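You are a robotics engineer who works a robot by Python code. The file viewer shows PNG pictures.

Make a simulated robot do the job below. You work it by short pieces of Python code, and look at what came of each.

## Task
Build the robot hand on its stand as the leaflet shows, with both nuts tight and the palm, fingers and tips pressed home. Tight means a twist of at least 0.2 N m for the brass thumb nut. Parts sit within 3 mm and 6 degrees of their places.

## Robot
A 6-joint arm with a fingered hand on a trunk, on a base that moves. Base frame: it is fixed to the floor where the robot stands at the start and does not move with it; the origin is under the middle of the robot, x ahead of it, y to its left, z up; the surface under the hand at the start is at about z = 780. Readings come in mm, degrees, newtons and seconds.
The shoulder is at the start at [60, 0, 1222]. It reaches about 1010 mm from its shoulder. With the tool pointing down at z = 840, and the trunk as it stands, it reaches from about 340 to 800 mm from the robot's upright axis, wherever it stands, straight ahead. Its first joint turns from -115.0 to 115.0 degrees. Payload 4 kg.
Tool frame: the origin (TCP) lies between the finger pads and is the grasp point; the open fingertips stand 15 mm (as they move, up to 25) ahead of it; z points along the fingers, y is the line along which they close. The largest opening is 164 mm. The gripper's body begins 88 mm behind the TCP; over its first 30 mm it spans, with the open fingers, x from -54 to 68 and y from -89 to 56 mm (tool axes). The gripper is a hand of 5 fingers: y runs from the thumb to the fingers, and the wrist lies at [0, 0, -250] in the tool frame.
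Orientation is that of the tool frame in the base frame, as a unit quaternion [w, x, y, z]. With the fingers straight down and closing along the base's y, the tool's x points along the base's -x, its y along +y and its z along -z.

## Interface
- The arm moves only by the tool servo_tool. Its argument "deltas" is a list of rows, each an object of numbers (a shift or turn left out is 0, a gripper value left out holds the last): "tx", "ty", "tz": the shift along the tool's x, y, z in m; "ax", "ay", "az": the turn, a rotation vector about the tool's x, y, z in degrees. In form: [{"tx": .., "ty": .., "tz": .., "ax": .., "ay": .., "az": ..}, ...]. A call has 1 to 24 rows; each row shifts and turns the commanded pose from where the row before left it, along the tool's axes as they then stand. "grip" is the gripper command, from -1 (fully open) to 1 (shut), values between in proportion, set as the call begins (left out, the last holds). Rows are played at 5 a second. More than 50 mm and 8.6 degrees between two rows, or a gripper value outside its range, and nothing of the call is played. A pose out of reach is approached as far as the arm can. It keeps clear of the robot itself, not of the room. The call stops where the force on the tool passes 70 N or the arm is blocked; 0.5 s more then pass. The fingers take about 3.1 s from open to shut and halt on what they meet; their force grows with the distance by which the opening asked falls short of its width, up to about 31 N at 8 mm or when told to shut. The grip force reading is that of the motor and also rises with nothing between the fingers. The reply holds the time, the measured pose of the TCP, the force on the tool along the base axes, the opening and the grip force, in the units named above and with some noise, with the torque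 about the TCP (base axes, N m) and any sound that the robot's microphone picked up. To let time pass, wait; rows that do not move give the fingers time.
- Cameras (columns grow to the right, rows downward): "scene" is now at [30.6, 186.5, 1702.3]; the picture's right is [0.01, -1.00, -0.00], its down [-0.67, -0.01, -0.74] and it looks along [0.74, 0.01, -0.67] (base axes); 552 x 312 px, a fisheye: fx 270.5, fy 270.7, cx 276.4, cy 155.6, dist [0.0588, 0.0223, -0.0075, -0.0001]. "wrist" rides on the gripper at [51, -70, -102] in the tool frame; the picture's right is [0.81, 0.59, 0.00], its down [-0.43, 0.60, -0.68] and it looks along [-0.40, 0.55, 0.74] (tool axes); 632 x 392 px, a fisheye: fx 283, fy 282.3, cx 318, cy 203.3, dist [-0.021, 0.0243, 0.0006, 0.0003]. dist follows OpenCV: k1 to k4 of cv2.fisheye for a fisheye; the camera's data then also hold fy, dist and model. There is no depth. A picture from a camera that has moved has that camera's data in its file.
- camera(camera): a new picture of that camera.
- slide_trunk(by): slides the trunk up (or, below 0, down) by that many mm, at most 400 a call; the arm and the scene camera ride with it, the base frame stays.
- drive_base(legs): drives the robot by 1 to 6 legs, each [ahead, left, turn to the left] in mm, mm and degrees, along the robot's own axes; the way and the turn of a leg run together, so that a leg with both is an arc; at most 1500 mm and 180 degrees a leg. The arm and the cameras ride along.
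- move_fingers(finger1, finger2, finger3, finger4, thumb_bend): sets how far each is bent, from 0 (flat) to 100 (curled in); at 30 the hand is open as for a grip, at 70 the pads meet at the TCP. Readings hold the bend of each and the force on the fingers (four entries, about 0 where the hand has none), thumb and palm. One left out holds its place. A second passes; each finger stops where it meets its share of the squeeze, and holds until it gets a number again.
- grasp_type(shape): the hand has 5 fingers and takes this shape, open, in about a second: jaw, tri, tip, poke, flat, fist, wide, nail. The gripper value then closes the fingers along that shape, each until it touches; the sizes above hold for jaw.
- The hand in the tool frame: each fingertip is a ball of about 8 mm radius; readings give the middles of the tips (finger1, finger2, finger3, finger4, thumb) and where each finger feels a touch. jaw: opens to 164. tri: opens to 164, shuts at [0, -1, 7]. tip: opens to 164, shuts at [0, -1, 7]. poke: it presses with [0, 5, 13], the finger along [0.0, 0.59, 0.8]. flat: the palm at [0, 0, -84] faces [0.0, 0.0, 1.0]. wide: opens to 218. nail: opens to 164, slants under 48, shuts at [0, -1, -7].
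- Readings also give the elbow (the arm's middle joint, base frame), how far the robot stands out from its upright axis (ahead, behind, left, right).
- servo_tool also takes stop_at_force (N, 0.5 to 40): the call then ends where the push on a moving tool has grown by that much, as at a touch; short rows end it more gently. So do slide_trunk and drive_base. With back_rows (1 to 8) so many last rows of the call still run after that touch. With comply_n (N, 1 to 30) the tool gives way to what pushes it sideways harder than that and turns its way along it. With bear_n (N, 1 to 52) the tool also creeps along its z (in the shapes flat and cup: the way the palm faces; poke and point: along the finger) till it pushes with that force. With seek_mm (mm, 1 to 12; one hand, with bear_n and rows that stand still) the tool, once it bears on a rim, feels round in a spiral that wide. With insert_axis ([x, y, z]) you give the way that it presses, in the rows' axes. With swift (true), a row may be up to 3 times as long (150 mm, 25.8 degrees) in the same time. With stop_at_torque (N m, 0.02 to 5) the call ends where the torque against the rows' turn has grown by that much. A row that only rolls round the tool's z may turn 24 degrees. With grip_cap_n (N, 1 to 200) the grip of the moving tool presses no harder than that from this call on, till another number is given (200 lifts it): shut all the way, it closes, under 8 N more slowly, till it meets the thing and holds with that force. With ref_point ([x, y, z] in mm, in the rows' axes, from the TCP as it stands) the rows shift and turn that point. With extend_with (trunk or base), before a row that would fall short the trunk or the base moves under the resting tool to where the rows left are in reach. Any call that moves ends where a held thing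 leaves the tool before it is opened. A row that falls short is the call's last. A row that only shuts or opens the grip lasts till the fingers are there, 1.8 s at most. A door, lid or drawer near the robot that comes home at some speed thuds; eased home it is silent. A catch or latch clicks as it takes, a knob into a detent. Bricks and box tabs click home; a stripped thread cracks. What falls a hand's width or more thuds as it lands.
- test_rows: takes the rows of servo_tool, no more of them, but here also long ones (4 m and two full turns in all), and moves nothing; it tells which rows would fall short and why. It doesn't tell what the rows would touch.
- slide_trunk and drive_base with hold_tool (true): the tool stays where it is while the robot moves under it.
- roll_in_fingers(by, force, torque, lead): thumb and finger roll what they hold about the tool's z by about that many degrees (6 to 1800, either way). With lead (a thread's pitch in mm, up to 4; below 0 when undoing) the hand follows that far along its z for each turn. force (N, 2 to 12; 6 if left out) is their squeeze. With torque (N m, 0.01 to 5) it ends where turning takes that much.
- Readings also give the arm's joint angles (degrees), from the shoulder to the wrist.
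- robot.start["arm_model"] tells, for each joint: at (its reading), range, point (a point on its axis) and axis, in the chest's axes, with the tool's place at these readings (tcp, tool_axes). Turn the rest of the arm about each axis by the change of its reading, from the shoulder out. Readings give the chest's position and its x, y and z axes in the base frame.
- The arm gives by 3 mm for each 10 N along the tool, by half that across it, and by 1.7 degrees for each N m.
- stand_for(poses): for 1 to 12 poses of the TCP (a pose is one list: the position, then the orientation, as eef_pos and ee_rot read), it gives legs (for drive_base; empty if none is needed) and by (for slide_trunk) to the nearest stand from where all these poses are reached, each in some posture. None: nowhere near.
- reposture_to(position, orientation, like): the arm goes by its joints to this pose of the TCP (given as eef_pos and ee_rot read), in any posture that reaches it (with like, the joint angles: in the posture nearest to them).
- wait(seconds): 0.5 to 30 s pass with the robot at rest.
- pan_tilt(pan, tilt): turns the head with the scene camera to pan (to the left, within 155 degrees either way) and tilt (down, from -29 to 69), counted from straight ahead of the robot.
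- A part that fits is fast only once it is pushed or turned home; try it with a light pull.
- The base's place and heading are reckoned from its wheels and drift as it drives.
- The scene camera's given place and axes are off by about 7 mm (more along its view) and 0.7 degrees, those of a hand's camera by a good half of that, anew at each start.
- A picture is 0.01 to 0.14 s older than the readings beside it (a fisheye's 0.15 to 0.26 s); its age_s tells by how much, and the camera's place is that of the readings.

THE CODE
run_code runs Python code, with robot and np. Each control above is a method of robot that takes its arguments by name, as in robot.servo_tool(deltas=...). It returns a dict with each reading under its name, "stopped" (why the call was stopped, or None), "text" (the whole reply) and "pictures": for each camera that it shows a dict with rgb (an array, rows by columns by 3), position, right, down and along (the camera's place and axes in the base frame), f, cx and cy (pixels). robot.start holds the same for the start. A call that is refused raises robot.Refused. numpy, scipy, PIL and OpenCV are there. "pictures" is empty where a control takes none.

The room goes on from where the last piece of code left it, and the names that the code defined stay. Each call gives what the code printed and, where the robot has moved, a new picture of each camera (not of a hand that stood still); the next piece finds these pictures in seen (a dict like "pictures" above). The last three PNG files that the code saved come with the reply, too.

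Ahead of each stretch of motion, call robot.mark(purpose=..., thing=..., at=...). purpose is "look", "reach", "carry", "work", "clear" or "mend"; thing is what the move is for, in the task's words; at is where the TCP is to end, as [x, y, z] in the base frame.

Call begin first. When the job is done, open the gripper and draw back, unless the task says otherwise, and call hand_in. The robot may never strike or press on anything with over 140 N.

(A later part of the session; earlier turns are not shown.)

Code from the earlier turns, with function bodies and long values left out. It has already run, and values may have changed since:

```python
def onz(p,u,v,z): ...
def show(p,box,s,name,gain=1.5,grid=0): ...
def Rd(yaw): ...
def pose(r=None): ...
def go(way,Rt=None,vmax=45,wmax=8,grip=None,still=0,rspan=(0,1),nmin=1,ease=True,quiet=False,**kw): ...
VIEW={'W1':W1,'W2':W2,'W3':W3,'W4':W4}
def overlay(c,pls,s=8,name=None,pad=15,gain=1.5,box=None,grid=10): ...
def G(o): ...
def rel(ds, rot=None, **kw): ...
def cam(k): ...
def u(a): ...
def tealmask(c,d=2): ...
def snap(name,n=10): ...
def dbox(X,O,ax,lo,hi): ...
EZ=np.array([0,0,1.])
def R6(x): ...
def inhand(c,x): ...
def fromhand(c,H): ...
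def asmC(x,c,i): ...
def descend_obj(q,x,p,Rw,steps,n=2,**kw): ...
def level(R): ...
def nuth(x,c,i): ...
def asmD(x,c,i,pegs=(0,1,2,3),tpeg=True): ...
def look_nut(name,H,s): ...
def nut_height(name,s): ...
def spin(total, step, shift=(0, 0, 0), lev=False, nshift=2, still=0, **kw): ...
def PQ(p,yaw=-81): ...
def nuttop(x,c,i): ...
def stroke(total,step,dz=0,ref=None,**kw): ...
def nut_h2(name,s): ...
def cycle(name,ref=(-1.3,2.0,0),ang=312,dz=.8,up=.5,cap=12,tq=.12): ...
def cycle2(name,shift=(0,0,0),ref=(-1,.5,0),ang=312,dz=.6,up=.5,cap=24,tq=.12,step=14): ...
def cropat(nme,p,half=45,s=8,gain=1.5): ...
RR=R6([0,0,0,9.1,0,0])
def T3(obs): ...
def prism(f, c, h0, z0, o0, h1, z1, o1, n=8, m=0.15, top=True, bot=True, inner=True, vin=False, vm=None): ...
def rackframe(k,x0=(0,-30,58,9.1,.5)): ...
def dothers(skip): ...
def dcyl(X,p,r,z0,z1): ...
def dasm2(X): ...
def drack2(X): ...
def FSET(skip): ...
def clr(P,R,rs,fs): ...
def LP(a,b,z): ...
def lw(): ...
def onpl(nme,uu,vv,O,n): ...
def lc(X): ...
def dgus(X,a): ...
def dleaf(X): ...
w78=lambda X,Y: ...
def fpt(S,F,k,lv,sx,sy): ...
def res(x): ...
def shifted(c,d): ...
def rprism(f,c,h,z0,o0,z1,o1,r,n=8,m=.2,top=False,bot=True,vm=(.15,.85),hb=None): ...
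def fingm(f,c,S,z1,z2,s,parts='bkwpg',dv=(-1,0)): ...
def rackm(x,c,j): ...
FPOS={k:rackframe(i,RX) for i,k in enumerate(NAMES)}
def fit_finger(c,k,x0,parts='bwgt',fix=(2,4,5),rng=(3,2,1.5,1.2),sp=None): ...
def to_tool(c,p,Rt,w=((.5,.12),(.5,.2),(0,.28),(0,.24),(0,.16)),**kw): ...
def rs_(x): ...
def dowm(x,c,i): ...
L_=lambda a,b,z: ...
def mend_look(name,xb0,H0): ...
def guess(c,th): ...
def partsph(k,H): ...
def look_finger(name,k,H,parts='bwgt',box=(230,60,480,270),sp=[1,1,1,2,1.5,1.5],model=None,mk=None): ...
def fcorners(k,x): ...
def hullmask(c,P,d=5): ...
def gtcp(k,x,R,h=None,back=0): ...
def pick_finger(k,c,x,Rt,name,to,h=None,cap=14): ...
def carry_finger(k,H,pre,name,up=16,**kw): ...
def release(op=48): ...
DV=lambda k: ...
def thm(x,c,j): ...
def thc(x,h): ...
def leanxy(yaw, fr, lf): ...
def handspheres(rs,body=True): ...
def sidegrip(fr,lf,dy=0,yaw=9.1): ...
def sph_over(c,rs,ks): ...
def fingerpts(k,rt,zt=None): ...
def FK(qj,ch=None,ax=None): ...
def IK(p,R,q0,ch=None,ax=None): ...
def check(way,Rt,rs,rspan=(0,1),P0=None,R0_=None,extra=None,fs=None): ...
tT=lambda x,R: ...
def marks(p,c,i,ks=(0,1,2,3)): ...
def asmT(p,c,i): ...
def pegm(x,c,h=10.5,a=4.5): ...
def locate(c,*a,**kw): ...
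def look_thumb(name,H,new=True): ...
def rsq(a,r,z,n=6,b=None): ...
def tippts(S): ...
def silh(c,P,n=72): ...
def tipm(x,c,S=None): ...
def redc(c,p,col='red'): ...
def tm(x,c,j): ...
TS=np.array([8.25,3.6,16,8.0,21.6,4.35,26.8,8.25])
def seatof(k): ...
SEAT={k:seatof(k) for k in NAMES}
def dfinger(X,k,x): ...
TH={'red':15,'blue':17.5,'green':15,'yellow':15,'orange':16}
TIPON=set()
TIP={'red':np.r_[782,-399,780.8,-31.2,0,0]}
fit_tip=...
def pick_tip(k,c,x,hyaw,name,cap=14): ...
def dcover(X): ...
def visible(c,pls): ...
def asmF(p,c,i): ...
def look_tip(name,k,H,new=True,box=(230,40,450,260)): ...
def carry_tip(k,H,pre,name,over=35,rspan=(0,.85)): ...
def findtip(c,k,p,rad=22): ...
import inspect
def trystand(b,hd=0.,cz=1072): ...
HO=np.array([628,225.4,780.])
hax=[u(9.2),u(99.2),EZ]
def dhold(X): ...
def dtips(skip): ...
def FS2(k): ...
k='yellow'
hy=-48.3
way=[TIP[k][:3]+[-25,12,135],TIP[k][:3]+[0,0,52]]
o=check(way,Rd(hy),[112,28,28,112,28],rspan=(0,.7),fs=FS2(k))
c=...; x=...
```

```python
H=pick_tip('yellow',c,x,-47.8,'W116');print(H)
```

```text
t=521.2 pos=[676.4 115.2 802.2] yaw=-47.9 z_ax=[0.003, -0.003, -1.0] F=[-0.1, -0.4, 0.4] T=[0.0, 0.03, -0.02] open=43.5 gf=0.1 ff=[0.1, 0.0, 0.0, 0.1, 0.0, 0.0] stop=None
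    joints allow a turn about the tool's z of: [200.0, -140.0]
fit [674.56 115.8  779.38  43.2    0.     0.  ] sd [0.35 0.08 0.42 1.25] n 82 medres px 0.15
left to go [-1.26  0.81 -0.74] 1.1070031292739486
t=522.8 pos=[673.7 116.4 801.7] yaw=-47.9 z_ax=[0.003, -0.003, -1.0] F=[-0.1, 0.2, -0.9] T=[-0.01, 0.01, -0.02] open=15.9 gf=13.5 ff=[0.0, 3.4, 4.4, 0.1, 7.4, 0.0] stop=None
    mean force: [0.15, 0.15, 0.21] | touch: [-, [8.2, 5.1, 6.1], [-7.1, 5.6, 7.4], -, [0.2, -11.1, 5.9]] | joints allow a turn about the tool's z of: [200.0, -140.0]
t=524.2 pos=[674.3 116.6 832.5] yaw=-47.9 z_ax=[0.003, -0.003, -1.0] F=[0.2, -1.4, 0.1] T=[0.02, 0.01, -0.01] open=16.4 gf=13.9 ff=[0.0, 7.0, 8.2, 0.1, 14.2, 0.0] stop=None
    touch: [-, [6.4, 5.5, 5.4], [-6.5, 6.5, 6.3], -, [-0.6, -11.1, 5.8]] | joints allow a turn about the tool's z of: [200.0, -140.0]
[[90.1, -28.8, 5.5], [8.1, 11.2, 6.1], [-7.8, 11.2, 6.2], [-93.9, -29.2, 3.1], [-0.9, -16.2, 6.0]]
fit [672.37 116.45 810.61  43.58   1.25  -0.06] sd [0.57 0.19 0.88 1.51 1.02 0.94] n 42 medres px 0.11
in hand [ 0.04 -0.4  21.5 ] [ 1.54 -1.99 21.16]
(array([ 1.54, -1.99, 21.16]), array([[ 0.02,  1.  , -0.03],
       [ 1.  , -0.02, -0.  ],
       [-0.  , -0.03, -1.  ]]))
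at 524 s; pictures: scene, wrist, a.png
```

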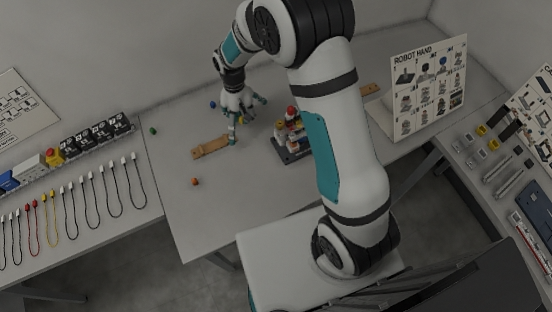

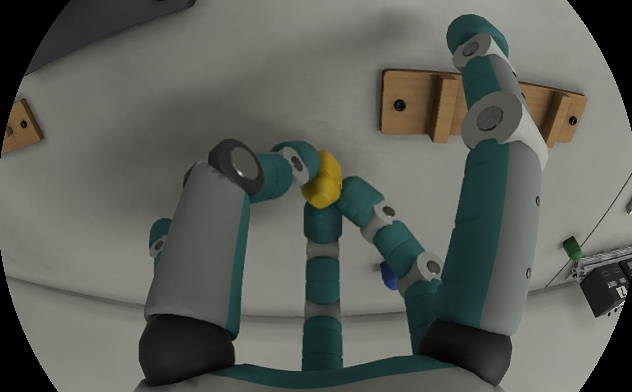

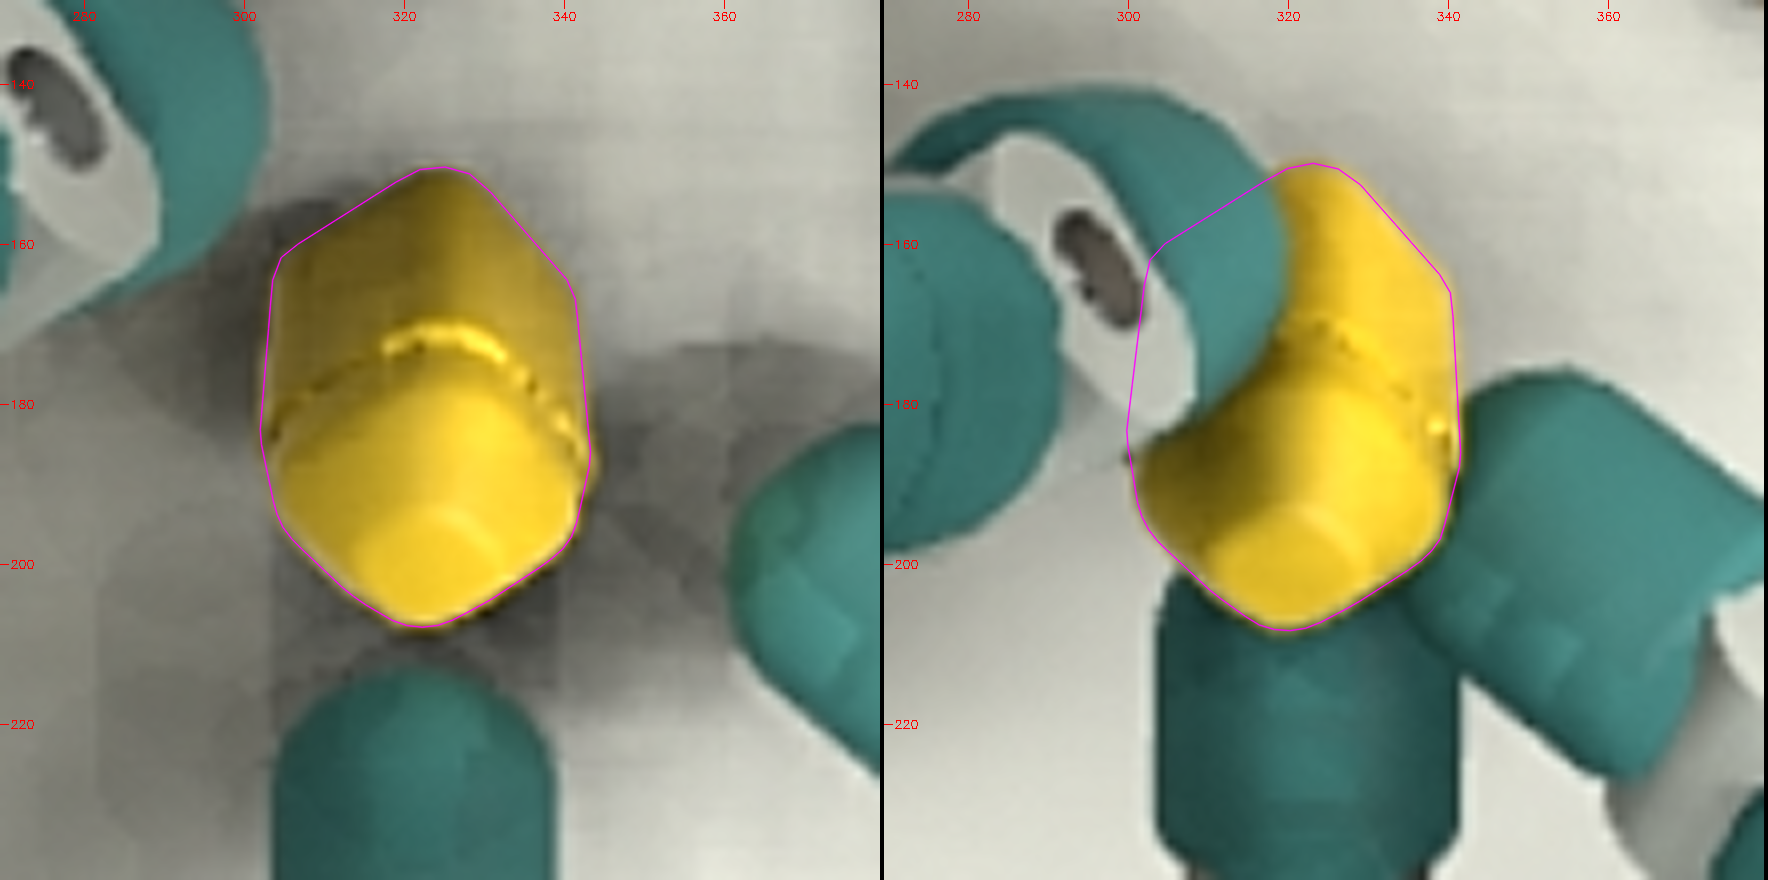

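```python
x=fit_tip(cam('W116b'),fromhand(cam('W116b'),H),fix=(),rng=(2,1.5,1.2),sp=[1,1,.4,2,.7,.7]) if False else None
_FSET=FSET
def FSET(skip): return dict(_FSET(skip),hold=dhold,tips=dtips(CURTIP))
CURTIP='yellow'
q,x=carry_tip('yellow',H,[[660,100,960],[615,45,1058]],'W117',over=32)
```

```text
{'leaf': (213.8, 0.98), 'rack': (156.9, 0.0), 'asm': (62.0, 0.0), 'fing': (4.0, 0.98), 'table': (37.6, 0.0), 'wall': (213.1, 0.0), 'hold': (36.0, 0.0), 'tips': (6.3, 0.98)} every row is in reach
t=527.1 pos=[ 541.2  -32.  1016.1] yaw=-82.1 z_ax=[0.003, -0.024, -1.0] F=[0.8, -0.2, -0.7] T=[-0.03, 0.03, 0.02] open=15.7 gf=13.7 ff=[0.1, 6.6, 7.9, 0.1, 14.6, 0.1] stop=None
    mean force: [-0.07, -0.14, -0.2] | touch: [-, [8.1, 5.6, 5.1], [-7.5, 5.7, 6.9], -, [-0.6, -11.0, 5.5]] | joints allow a turn about the tool's z of: [180.0, -160.0]
[[89.0, -29.2, 4.6], [8.1, 11.2, 6.1], [-8.3, 11.3, 7.7], [-88.9, -28.8, 4.8], [-0.9, -16.2, 6.0]] [4.2, -7.2, 0.0, 126.1, -1.5, 60.8, -10.8]
fit [-1.29  0.26  1.   -0.02 -0.01  0.24] sd [0.22 0.26 0.29 0.06 0.05 0.1 ] n 420 medres px 0.32
fit [537.75 -29.72 995.2    9.7    0.12  -0.22] sd [0.33 0.17 0.39 1.3  0.41 0.45] n 42 medres px 0.14
by H [-2.05 -0.86 15.3 ] in hand [ 1.87 -2.6  21.22] tip - seat (local) [-2.66 -0.52 15.23] angles [ 0.65  0.12 -0.22]
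at 527 s; pictures: scene, wrist, a.png
```

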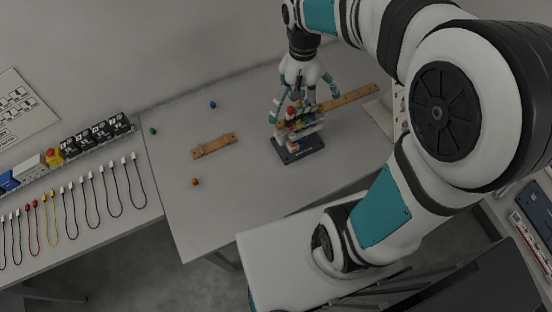

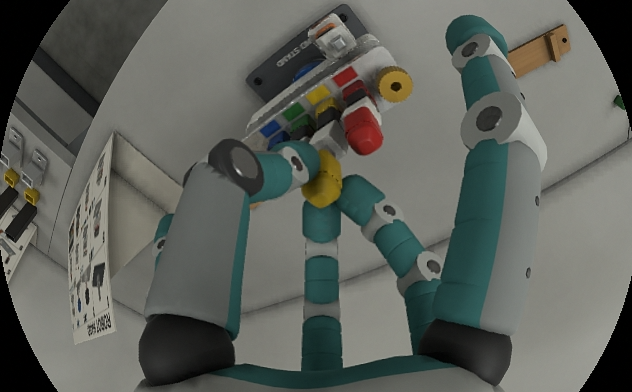

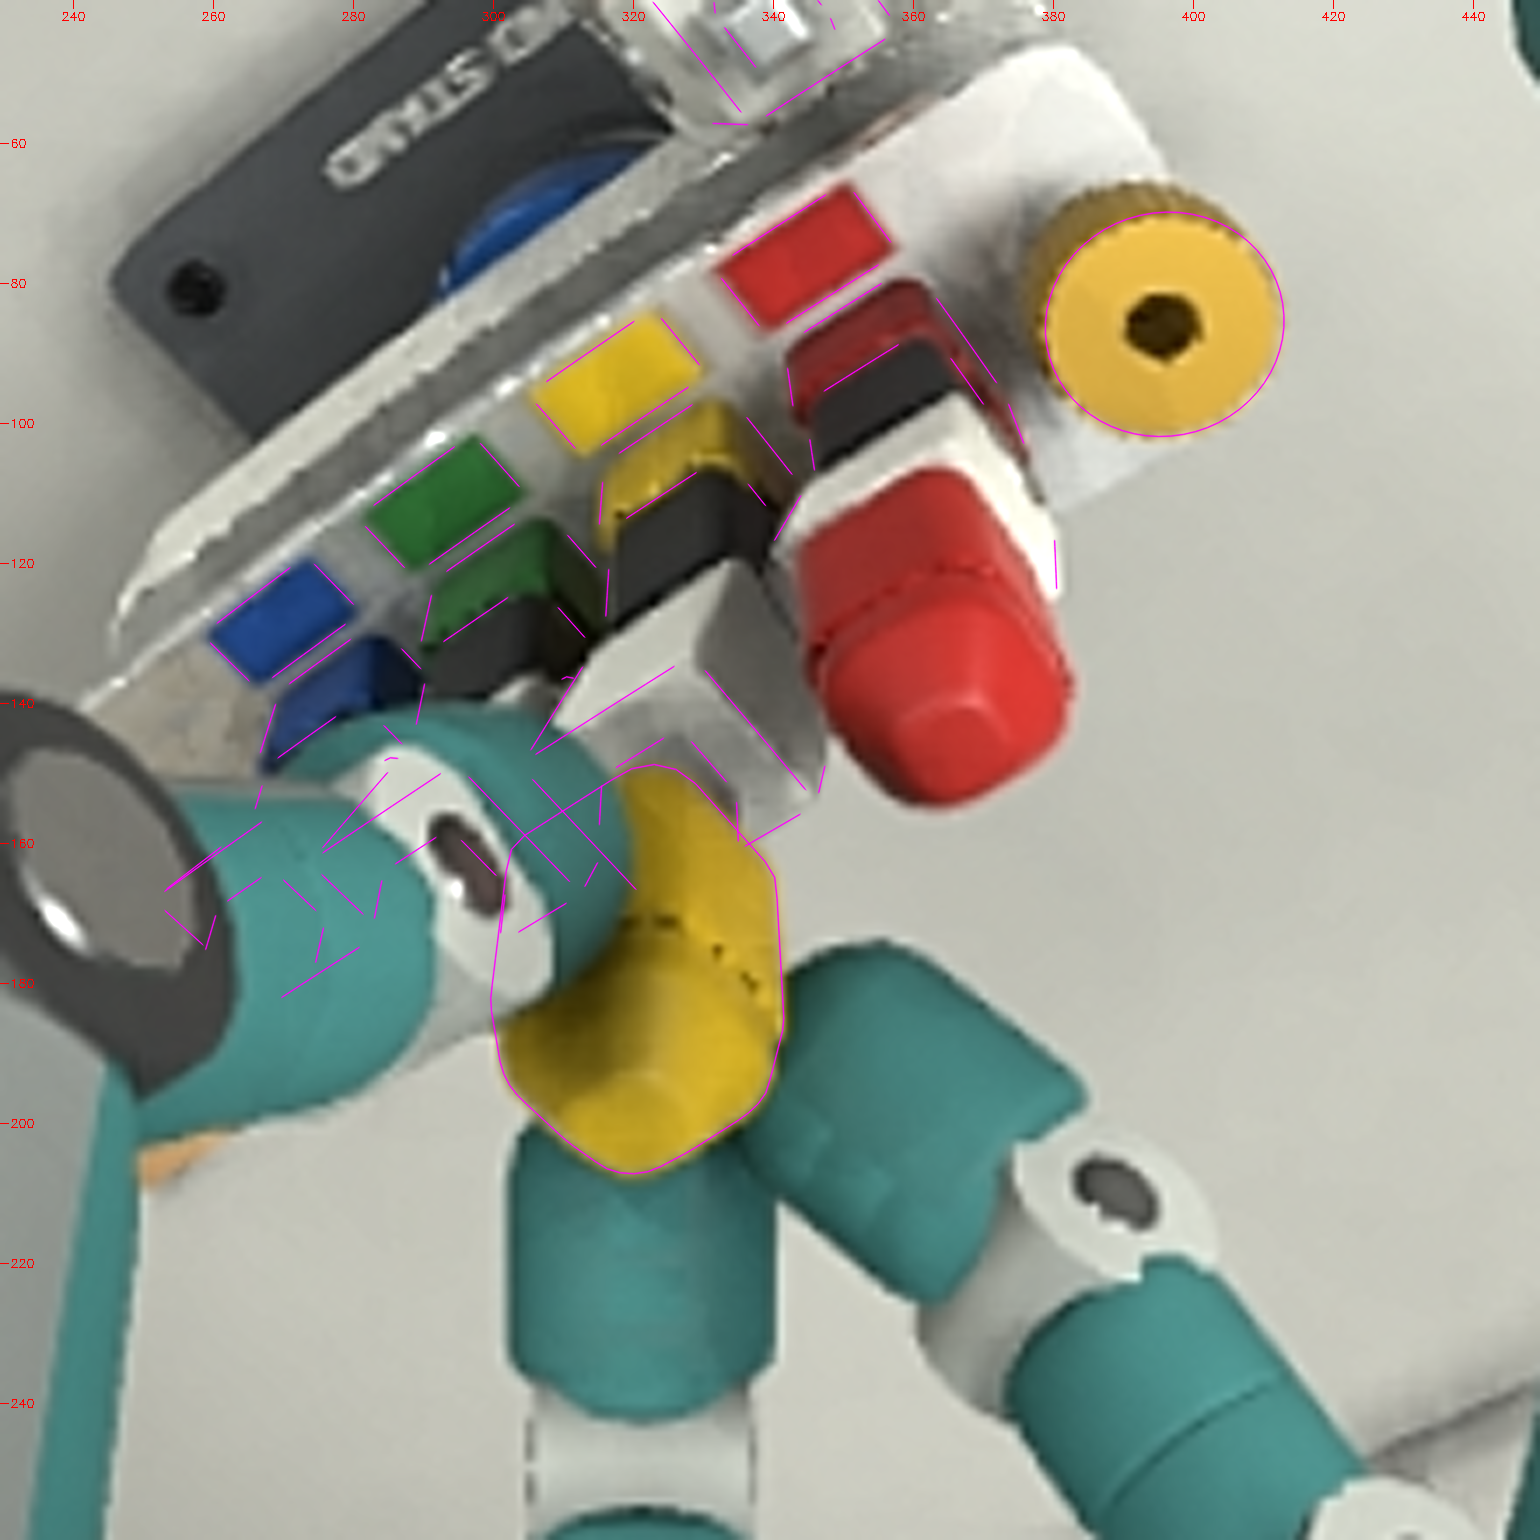

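```python
xr=fit_tip(q,SEAT['red'],fix=(2,4,5),rng=(3,2,1.5,1.2));print('red now',RR.T@(xr[:3]-SEAT['red'][:3]))
for n in('W111','W112','W113'):
    try:
        c_=cam(n);x1=fromhand(c_,H);print(n,c_['tool'][0],VIEW[n]['tips'][[1,2,4]].tolist())
        x_=fit_tip(dict(c_,mask=tealmask(c_)),x1,fix=(),rng=(4,2,1.5,1.2),sp=[1.5,1.5,.4,3,.7,.7]);print('   in hand',inhand(c_,x_)[0])
    except Exception as e: print(n,e)
```

```text
fit [536.5   -3.9  970.     9.01   0.     0.  ] sd [0.09 0.07 1.24] n 74 medres px 0.14
red now [0.15 0.17 0.  ]
W111 [ 537.     -5.   1007.02] [[8.3, 11.0, 5.8], [-8.4, 11.0, 6.6], [0.3, -15.8, 5.6]]
fit [535.25  -4.69 985.79   8.4    0.57  -0.17] sd [0.29 0.18 0.29 2.51 0.59 0.45] n 40 medres px 0.23
   in hand [ 0.84 -1.71 21.23]
W112 [538.96  -5.32 993.76] [[8.8, 11.7, 5.7], [-8.4, 11.0, 6.6], [0.3, -15.8, 5.6]]
fit [537.15  -4.69 972.55   7.17   0.75  -0.04] sd [0.29 0.18 0.27 2.65 0.49 0.45] n 38 medres px 0.22
   in hand [ 1.13 -1.67 21.2 ]
W113 [539.58  -5.54 988.83] [[8.3, 11.3, 5.4], [-8.4, 11.0, 6.6], [0.3, -15.8, 5.6]]
fit [538.55  -5.27 967.66   8.98   0.9   -0.37] sd [0.3  0.14 0.26 1.7  0.44 0.46] n 43 medres px 0.25
   in hand [ 0.64 -1.08 21.16]
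at 527 s; pictures: none, as the robot has not moved
```

```python
k='yellow'
xm=(x+fromhand(q,H))/2;xm[3:]=x[3:]
robot.mark(purpose='work',thing='yellow tip',at=[float(v) for v in SEAT[k][:3]+[0,0,21]])
H=descend_obj(q,xm,SEAT[k][:3]+[0,0,12],R6(SEAT[k]),[2]*8,n=2,stop_at_force=11)
q,x=look_tip('W118',k,H)
```

```text
t=529.4 pos=[544.1 -31.1 998.6] yaw=-82.7 z_ax=[0.003, -0.027, -1.0] F=[-1.4, 0.6, 8.2] T=[-0.01, 0.02, 0.02] open=15.9 gf=13.7 ff=[0.1, 7.4, 8.9, 0.0, 17.3, 0.1] stop=None
    touch: [-, [8.5, 4.4, 6.0], [-7.0, 5.9, 5.8], -, [0.7, -11.0, 5.8]] | joints allow a turn about the tool's z of: [180.0, -160.0] | heard: snap
went 17.5
fit [-1.17  0.74  4.43  0.01 -0.01  0.32] sd [0.21 0.18 0.3  0.04 0.05 0.1 ] n 348 medres px 0.34
fit [541.16 -28.85 981.69   9.41   0.16  -0.11] sd [0.35 0.19 0.43 1.18 0.44 0.44] n 43 medres px 0.18
by H [0.45 0.29 1.59] in hand [ 1.21 -1.89 21.07] tip - seat (local) [ 0.85 -0.21  1.72] angles [ 0.36  0.16 -0.11]
at 529 s; pictures: scene, wrist, a.png
```

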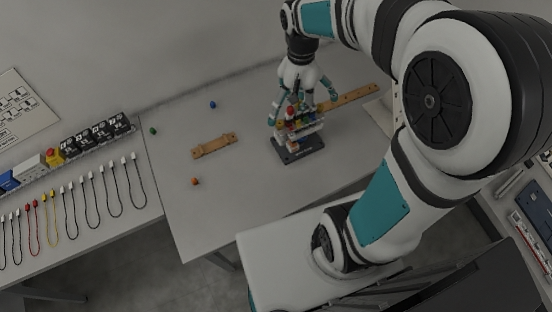

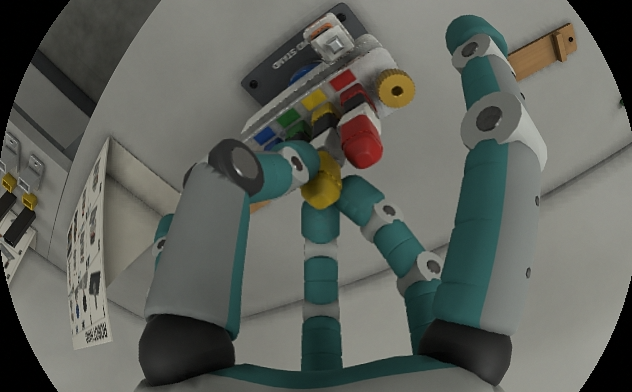

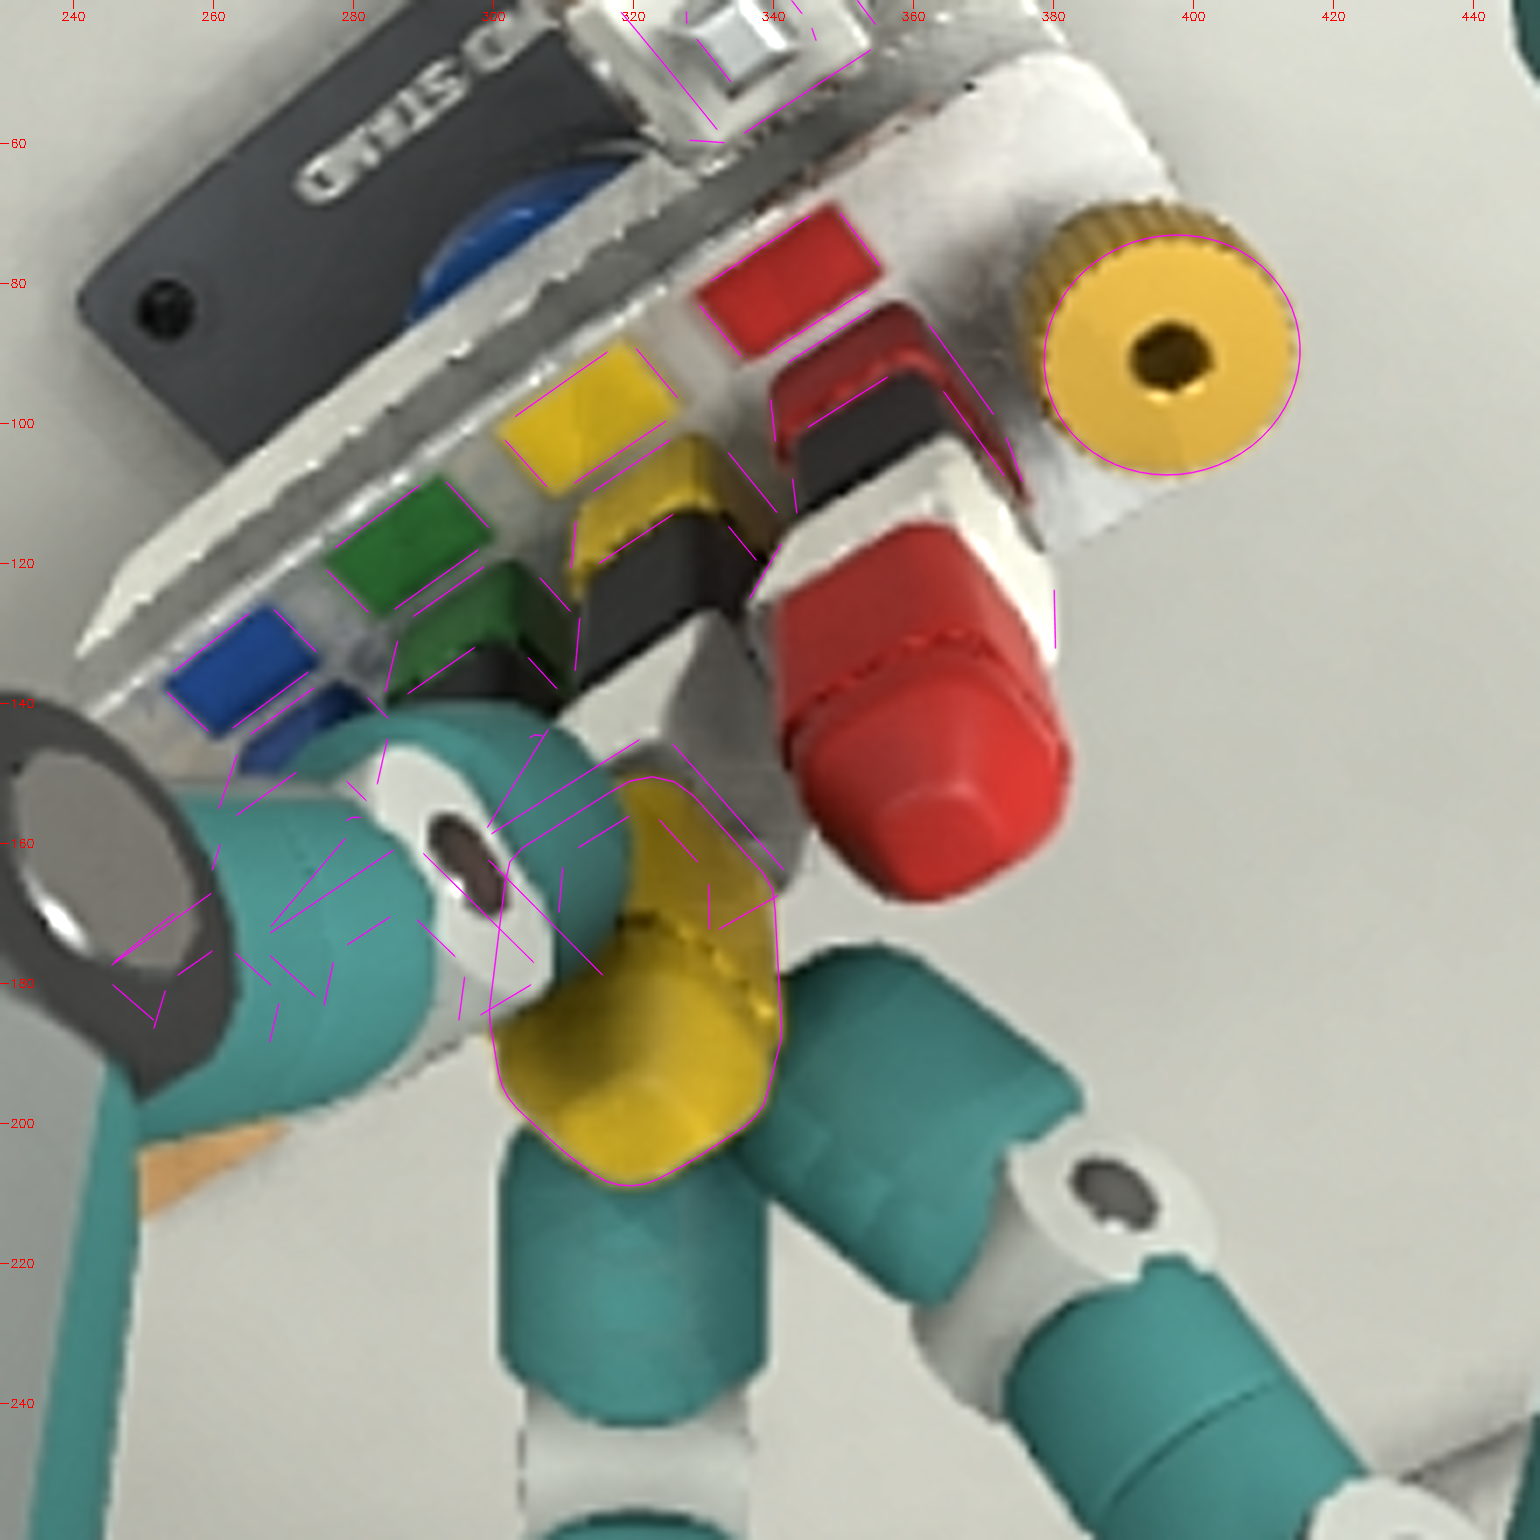

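```python
Hr=(np.array([.7,-1.2,21.2]),H[1])
q_,x_=look_tip('W113','red',Hr,new=False)
xr=fit_tip(q,SEAT['red'],fix=(4,5),rng=(3,2,1.5,1.2));print('red now',RR.T@(xr[:3]-SEAT['red'][:3]))
show(q,(280,110,400,220),10,'a.png',2.2)
```

```text
fit [-0.91  1.64  0.8  -0.   -0.02 -0.17] sd [0.23 0.2  0.28 0.03 0.05 0.1 ] n 311 medres px 0.4
fit [537.57  -3.89 968.33   9.34   0.79  -0.45] sd [0.33 0.16 0.42 1.46 0.48 0.45] n 40 medres px 0.15
by H [ 1.08  0.09 -1.55] in hand [ 0.62 -1.08 21.32] tip - seat (local) [ 1.2   0.01 -1.67] angles [ 0.29  0.79 -0.45]
fit [536.23  -3.86 970.98   9.41   0.     0.  ] sd [0.37 0.11 0.55 1.47] n 74 medres px 0.19
red now [-0.11  0.25  0.98]
at 529 s; pictures: a.png
```

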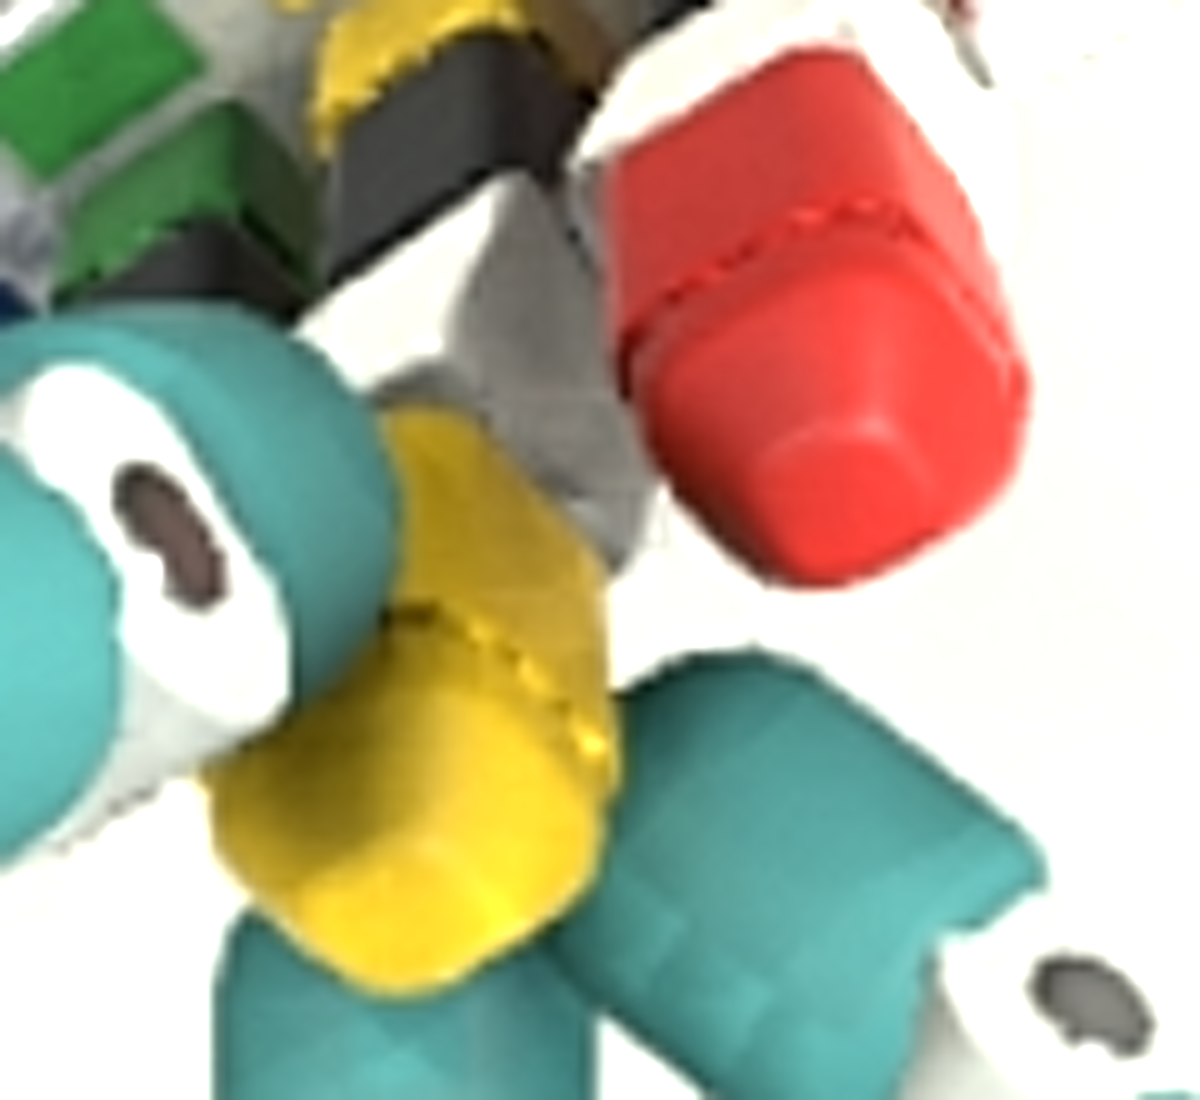

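```python
TIPON.add('yellow')
robot.mark(purpose='clear',thing='yellow tip',at=[544,-31,1045])
r=rel([[0,0,1.5],[0,0,1.5],[0,0,1],[0,0,0]],grip=G(42));print(r['fingertips'],r['opening'])
def to_tip(k,hy,way,name,rspan=(.15,.8),gate=2):
    global CURTIP
    CURTIP=k
    way=[np.array(w,float) for w in way]+[TIP[k][:3]+[0,0,52]]
    o=check(way,Rd(hy),[112,28,28,112,28],rspan=rspan,fs=FSET(None))
    o2=check([TIP[k][:3]+[0,0,TH[k]+6.5]],Rd(hy),[93,15,15,93,15],P0=way[-1],R0_=Rd(hy),fs=FSET(None))
    if min(v[0] for v in o.values())<gate: print('not moved');return None,None
    robot.mark(purpose='reach',thing=k+' tip',at=[float(v) for v in TIP[k][:3]+[0,0,TH[k]+6.5]])
    r=go(way,Rd(hy),still=2,rspan=rspan)
    c=snap(name);c['mask']=tealmask(c);x=fit_tip(c,TIP[k],rng=(8,5,3,2,1.5,1.2))
    overlay(c,tipm(x,c),8,'a.png',box=(270,110,380,240),grid=20,gain=1.8)
    return c,x
if r['opening']>28:
    P=pose()[0]
    c,x=to_tip('blue',-43.3,[P+[0,0,62],[690,90,1030],TIP['blue'][:3]+[-12,-8,125]],'W119',rspan=(.2,.8))
```

```text
t=530.8 pos=[ 544.2  -29.3 1000.9] yaw=-82.8 z_ax=[0.003, -0.027, -1.0] F=[0.0, 0.5, 0.9] T=[0.01, 0.0, -0.03] open=41.8 gf=0.1 ff=[0.0, 0.0, 0.0, 0.0, 0.0, 0.0] stop=None
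    joints allow a turn about the tool's z of: [180.0, -160.0]
[[106.8, -34.7, -4.9], [17.3, 23.2, 5.8], [-16.9, 23.4, 7.5], [-108.1, -35.3, -7.8], [0.4, -28.9, 7.0]] 41.8
{'leaf': (196.8, 0.0), 'rack': (233.7, 0.0), 'asm': (65.3, 0.0), 'fing': (7.4, 0.0), 'table': (37.3, 0.98), 'wall': (73.5, 0.98), 'hold': (64.1, 0.98), 'tips': (5.7, 0.0)} every row is in reach
{'leaf': (480.1, 0.75), 'rack': (283.9, 0.75), 'asm': (181.9, 0.75), 'fing': (211.8, 0.5), 'table': (9.2, 0.75), 'wall': (76.8, 0.0), 'hold': (59.7, 0.75), 'tips': (175.1, 0.75)} every row is in reach
t=534.8 pos=[799.  195.4 831.8] yaw=-43.4 z_ax=[-0.006, 0.002, -1.0] F=[-0.1, 0.6, 0.6] T=[-0.01, 0.01, -0.03] open=42.1 gf=0.0 ff=[0.0, 0.0, 0.0, 0.0, 0.0, 0.0] stop=None
    mean force: [-0.28, 0.09, -0.04] | joints allow a turn about the tool's z of: [200.0, -140.0]
fit [798.97 196.94 780.8  -43.09   0.     0.  ] sd [0.12 0.09 2.06] n 75 medres px 0.3
at 535 s; pictures: scene, wrist, a.png
```

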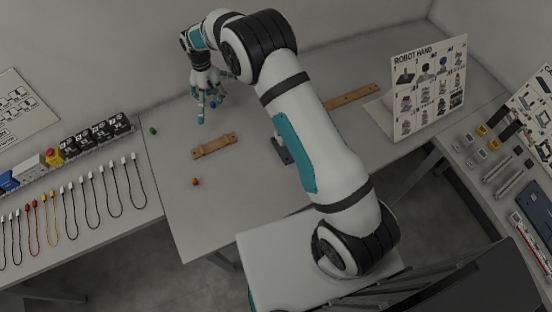

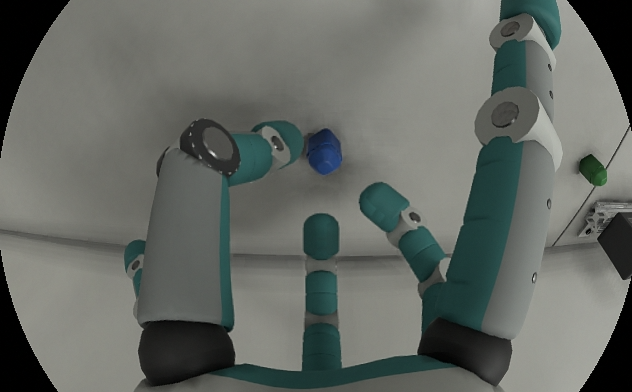

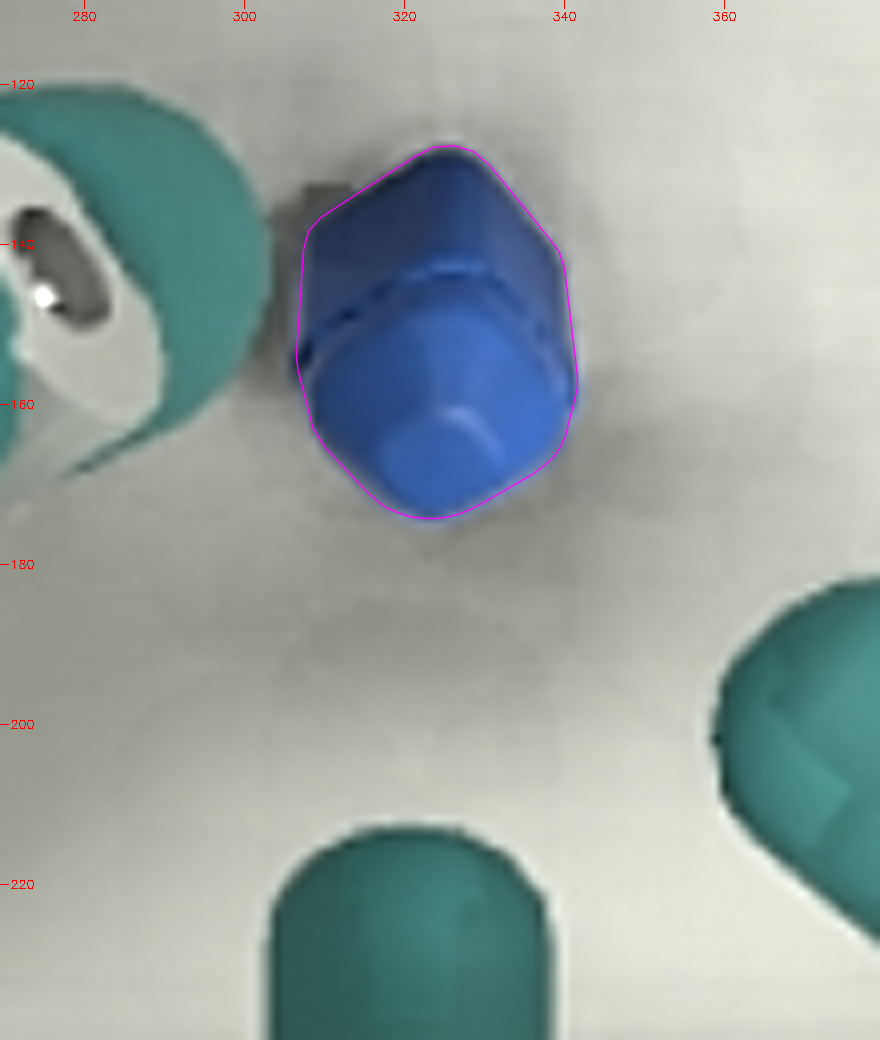

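```python
print(TS)
CURTIP='blue'
for th in(15,16,17.5):
    for rs in([90,15,15,90,15],[108,28,28,108,28]):
        tp=SEAT['blue'][:3]+[0,0,th+6.5]+L_(2,0,0)
        S=handspheres(rs);X=tp+S[:,:3]@Rd(-80.95).T
        print(th,rs,{n:round(float((f(X)-S[:,3]).min()),1) for n,f in dict(fing=dothers('blue'),asm=dasm2,tips=dtips('blue'),leaf=dleaf).items()})
```

```text
[ 8.25  3.6  16.    8.   21.6   4.35 26.8   8.25]
15 [90, 15, 15, 90, 15] {'fing': 0.3, 'asm': 30.3, 'tips': 6.5, 'leaf': 167.1}
15 [108, 28, 28, 108, 28] {'fing': 6.3, 'asm': 30.4, 'tips': 17.3, 'leaf': 149.7}
16 [90, 15, 15, 90, 15] {'fing': 0.4, 'asm': 31.3, 'tips': 6.8, 'leaf': 167.1}
16 [108, 28, 28, 108, 28] {'fing': 6.6, 'asm': 31.4, 'tips': 17.8, 'leaf': 149.7}
17.5 [90, 15, 15, 90, 15] {'fing': 0.7, 'asm': 32.8, 'tips': 7.2, 'leaf': 167.0}
17.5 [108, 28, 28, 108, 28] {'fing': 7.1, 'asm': 32.8, 'tips': 18.6, 'leaf': 149.7}
at 535 s; pictures: none, as the robot has not moved
```

```python
print(FPOS)
for th in(15,16,17.5,19):
  for dy in(0,):
    # finger2 ball relative to the tip's axis, from the readings
    for off in([13.6,8.2],[13,8.8]):
        X=(SEAT['blue'][:3]+L_(off[0],off[1],th))[None]
        print(th,off,round(float(dfinger(X,'green',FPOS['green'])[0]-8),2))
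```

```text
{'green': array([552.11, -52.22, 910.6 ,   9.05,   0.  ,   0.  ]), 'orange': array([500.86,  -2.37, 870.98,   9.1 ,   0.  ,   0.  ]), 'red': array([544.28,  -2.83, 910.6 ,   9.05,   0.  ,   0.  ]), 'blue': array([556.02, -76.91, 910.6 ,   9.05,   0.  ,   0.  ]), 'yellow': array([548.19, -27.52, 910.6 ,   9.05,   0.  ,   0.  ])}
15 [13.6, 8.2] 1.07
15 [13, 8.8] 0.26
16 [13.6, 8.2] 1.16
16 [13, 8.8] 0.36
17.5 [13.6, 8.2] 1.5
17.5 [13, 8.8] 0.73
19 [13.6, 8.2] 2.05
19 [13, 8.8] 1.33
at 535 s; pictures: none, as the robot has not moved
```

```python
TH['blue']=17
H=pick_tip('blue',c,x,-43.2,'W120');print(H)
```

```text
t=536.3 pos=[799.1 196.8 805.2] yaw=-43.3 z_ax=[0.002, -0.001, -1.0] F=[-0.2, 0.0, -0.2] T=[0.02, 0.02, 0.01] open=42.1 gf=0.1 ff=[0.0, 0.0, 0.1, 0.0, 0.1, 0.0] stop=None
    joints allow a turn about the tool's z of: [200.0, -140.0]
fit [798.94 196.92 780.88 -44.     0.     0.  ] sd [0.36 0.11 0.42 1.47] n 82 medres px 0.27
left to go [ 0.23 -0.01 -0.13] -0.5816225044482835
t=539.2 pos=[799.6 197.5 804.4] yaw=-43.3 z_ax=[0.002, -0.001, -1.0] F=[-0.3, 0.3, 0.1] T=[-0.03, 0.01, -0.02] open=15.5 gf=14.3 ff=[0.0, 6.9, 8.4, 0.0, 14.9, 0.0] stop=None
    mean force: [-0.12, -0.22, -0.16] | touch: [-, [9.3, 8.0, 6.5], [-8.0, 7.2, 6.7], -, [-0.9, -8.6, 5.4]] | joints allow a turn about the tool's z of: [200.0, -140.0]
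t=540.7 pos=[799.1 198.4 836. ] yaw=-43.3 z_ax=[0.002, -0.001, -1.0] F=[0.0, 0.7, -0.4] T=[-0.03, -0.01, 0.03] open=15.3 gf=13.9 ff=[0.0, 6.9, 8.5, 0.0, 15.1, 0.1] stop=None
    touch: [-, [9.0, 8.4, 5.6], [-8.2, 7.8, 7.0], -, [0.2, -8.6, 7.4]] | joints allow a turn about the tool's z of: [200.0, -140.0]
[[100.2, -33.3, -0.3], [8.9, 12.9, 6.2], [-8.7, 13.1, 6.7], [-88.4, -28.9, 4.5], [0.2, -14.4, 7.0]]
fit [798.48 197.94 812.31  46.07   0.45  -0.46] sd [0.48 0.22 0.67 1.34 0.74 1.  ] n 43 medres px 0.14
in hand [ 0.06 -0.38 23.5 ] [ 0.48 -0.43 23.78]
(array([ 0.48, -0.43, 23.78]), array([[-0.01,  1.  , -0.01],
       [ 1.  ,  0.01, -0.01],
       [-0.01, -0.01, -1.  ]]))
at 541 s; pictures: scene, wrist, a.png
```

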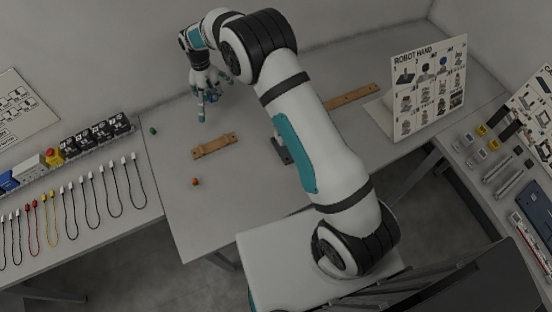

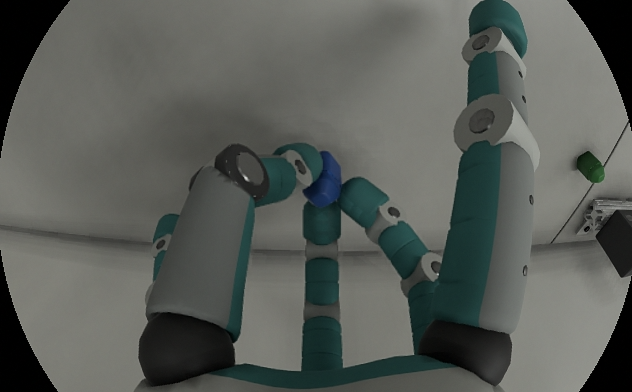

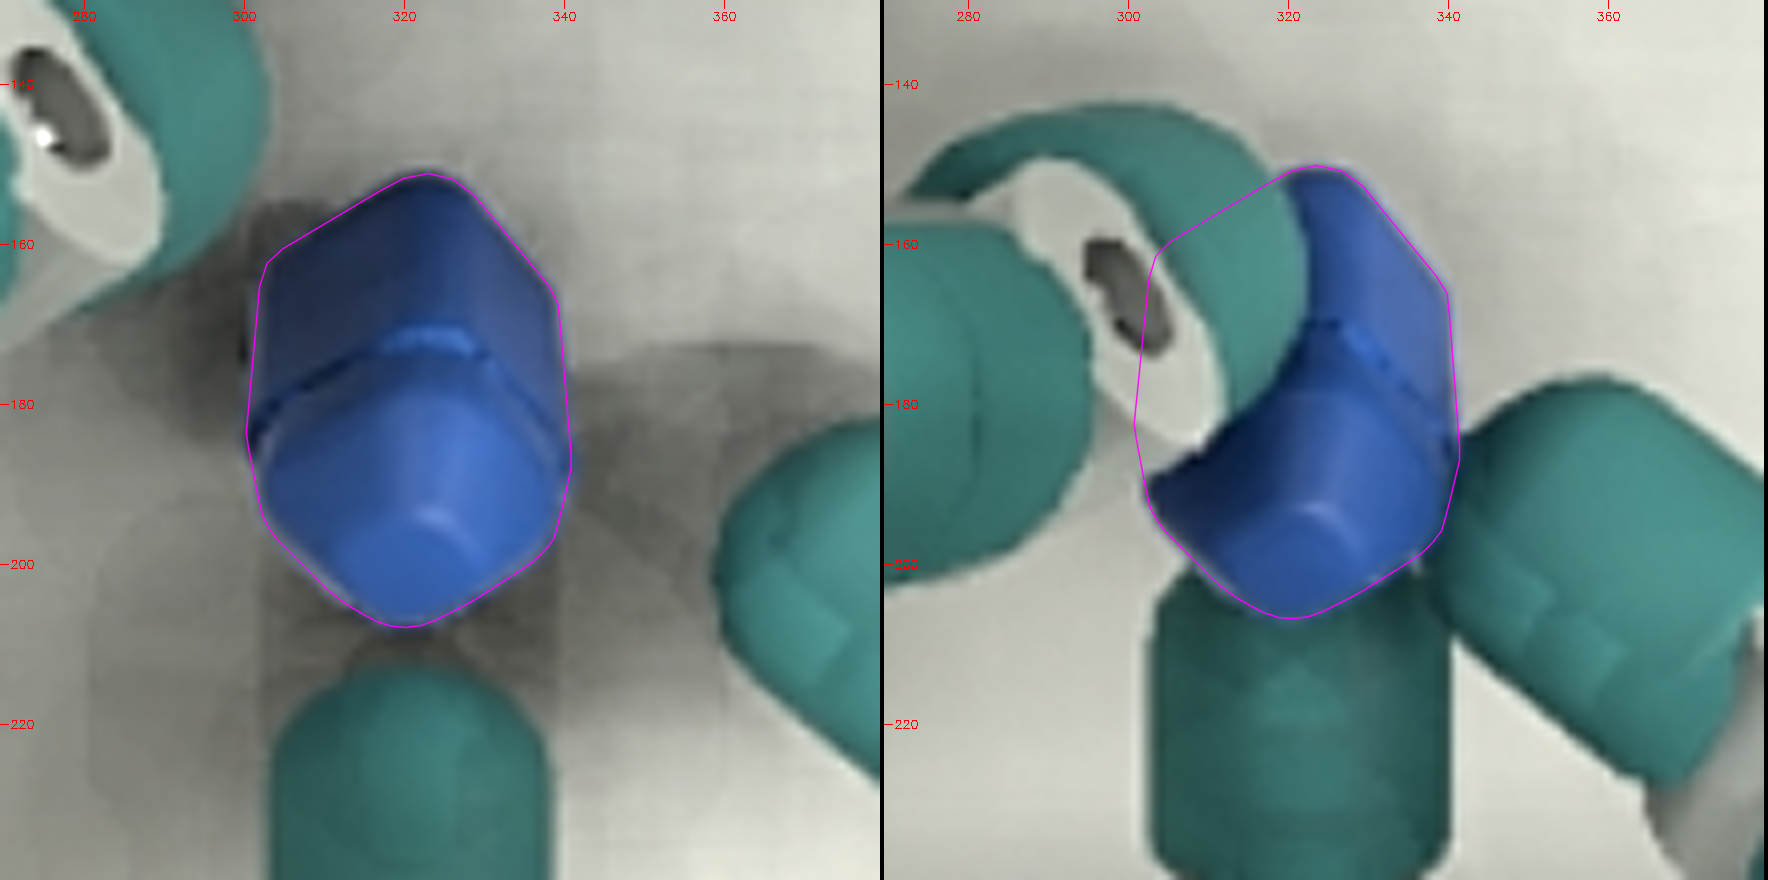

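```python
q,x=carry_tip('blue',H,[[755,140,950],[625,-20,1055]],'W121',over=48)
```

```text
{'leaf': (163.4, 0.98), 'rack': (209.9, 0.98), 'asm': (39.7, 0.98), 'fing': (4.0, 0.98), 'table': (37.4, 0.0), 'wall': (78.9, 0.0), 'hold': (74.7, 0.0), 'tips': (12.5, 0.98)} every row is in reach
t=544.8 pos=[549.4 -81.7 994. ] yaw=-80.2 z_ax=[-0.008, -0.009, -1.0] F=[0.3, -0.4, -0.7] T=[-0.01, 0.0, -0.02] open=15.4 gf=13.6 ff=[0.0, 7.1, 8.3, 0.1, 15.6, 0.0] stop=None
    mean force: [0.16, 0.01, -0.1] | touch: [-, [8.0, 7.2, 5.6], [-9.2, 6.7, 6.3], -, [0.4, -10.3, 7.2]] | joints allow a turn about the tool's z of: [190.0, -150.0]
[[100.2, -33.3, -0.3], [9.9, 13.4, 5.2], [-9.8, 11.7, 6.9], [-88.4, -28.9, 4.5], [0.6, -15.5, 6.5]] [12.0, -2.8, 0.0, 124.9, -0.6, 58.2, -21.2]
fit [-2.09  0.83  2.53  0.08 -0.05  0.  ] sd [0.35 0.22 0.25 0.07 0.11 0.04] n 491 medres px 0.35
fit [546.42 -79.68 972.93   9.3    0.51  -0.01] sd [0.33 0.17 0.47 1.13 0.66 0.5 ] n 45 medres px 0.17
by H [-1.7  -1.21 14.76] in hand [ 0.46 -0.66 23.64] tip - seat (local) [-1.92 -1.23 14.9 ] angles [ 0.25  0.51 -0.01]
at 545 s; pictures: scene, wrist, a.png
```

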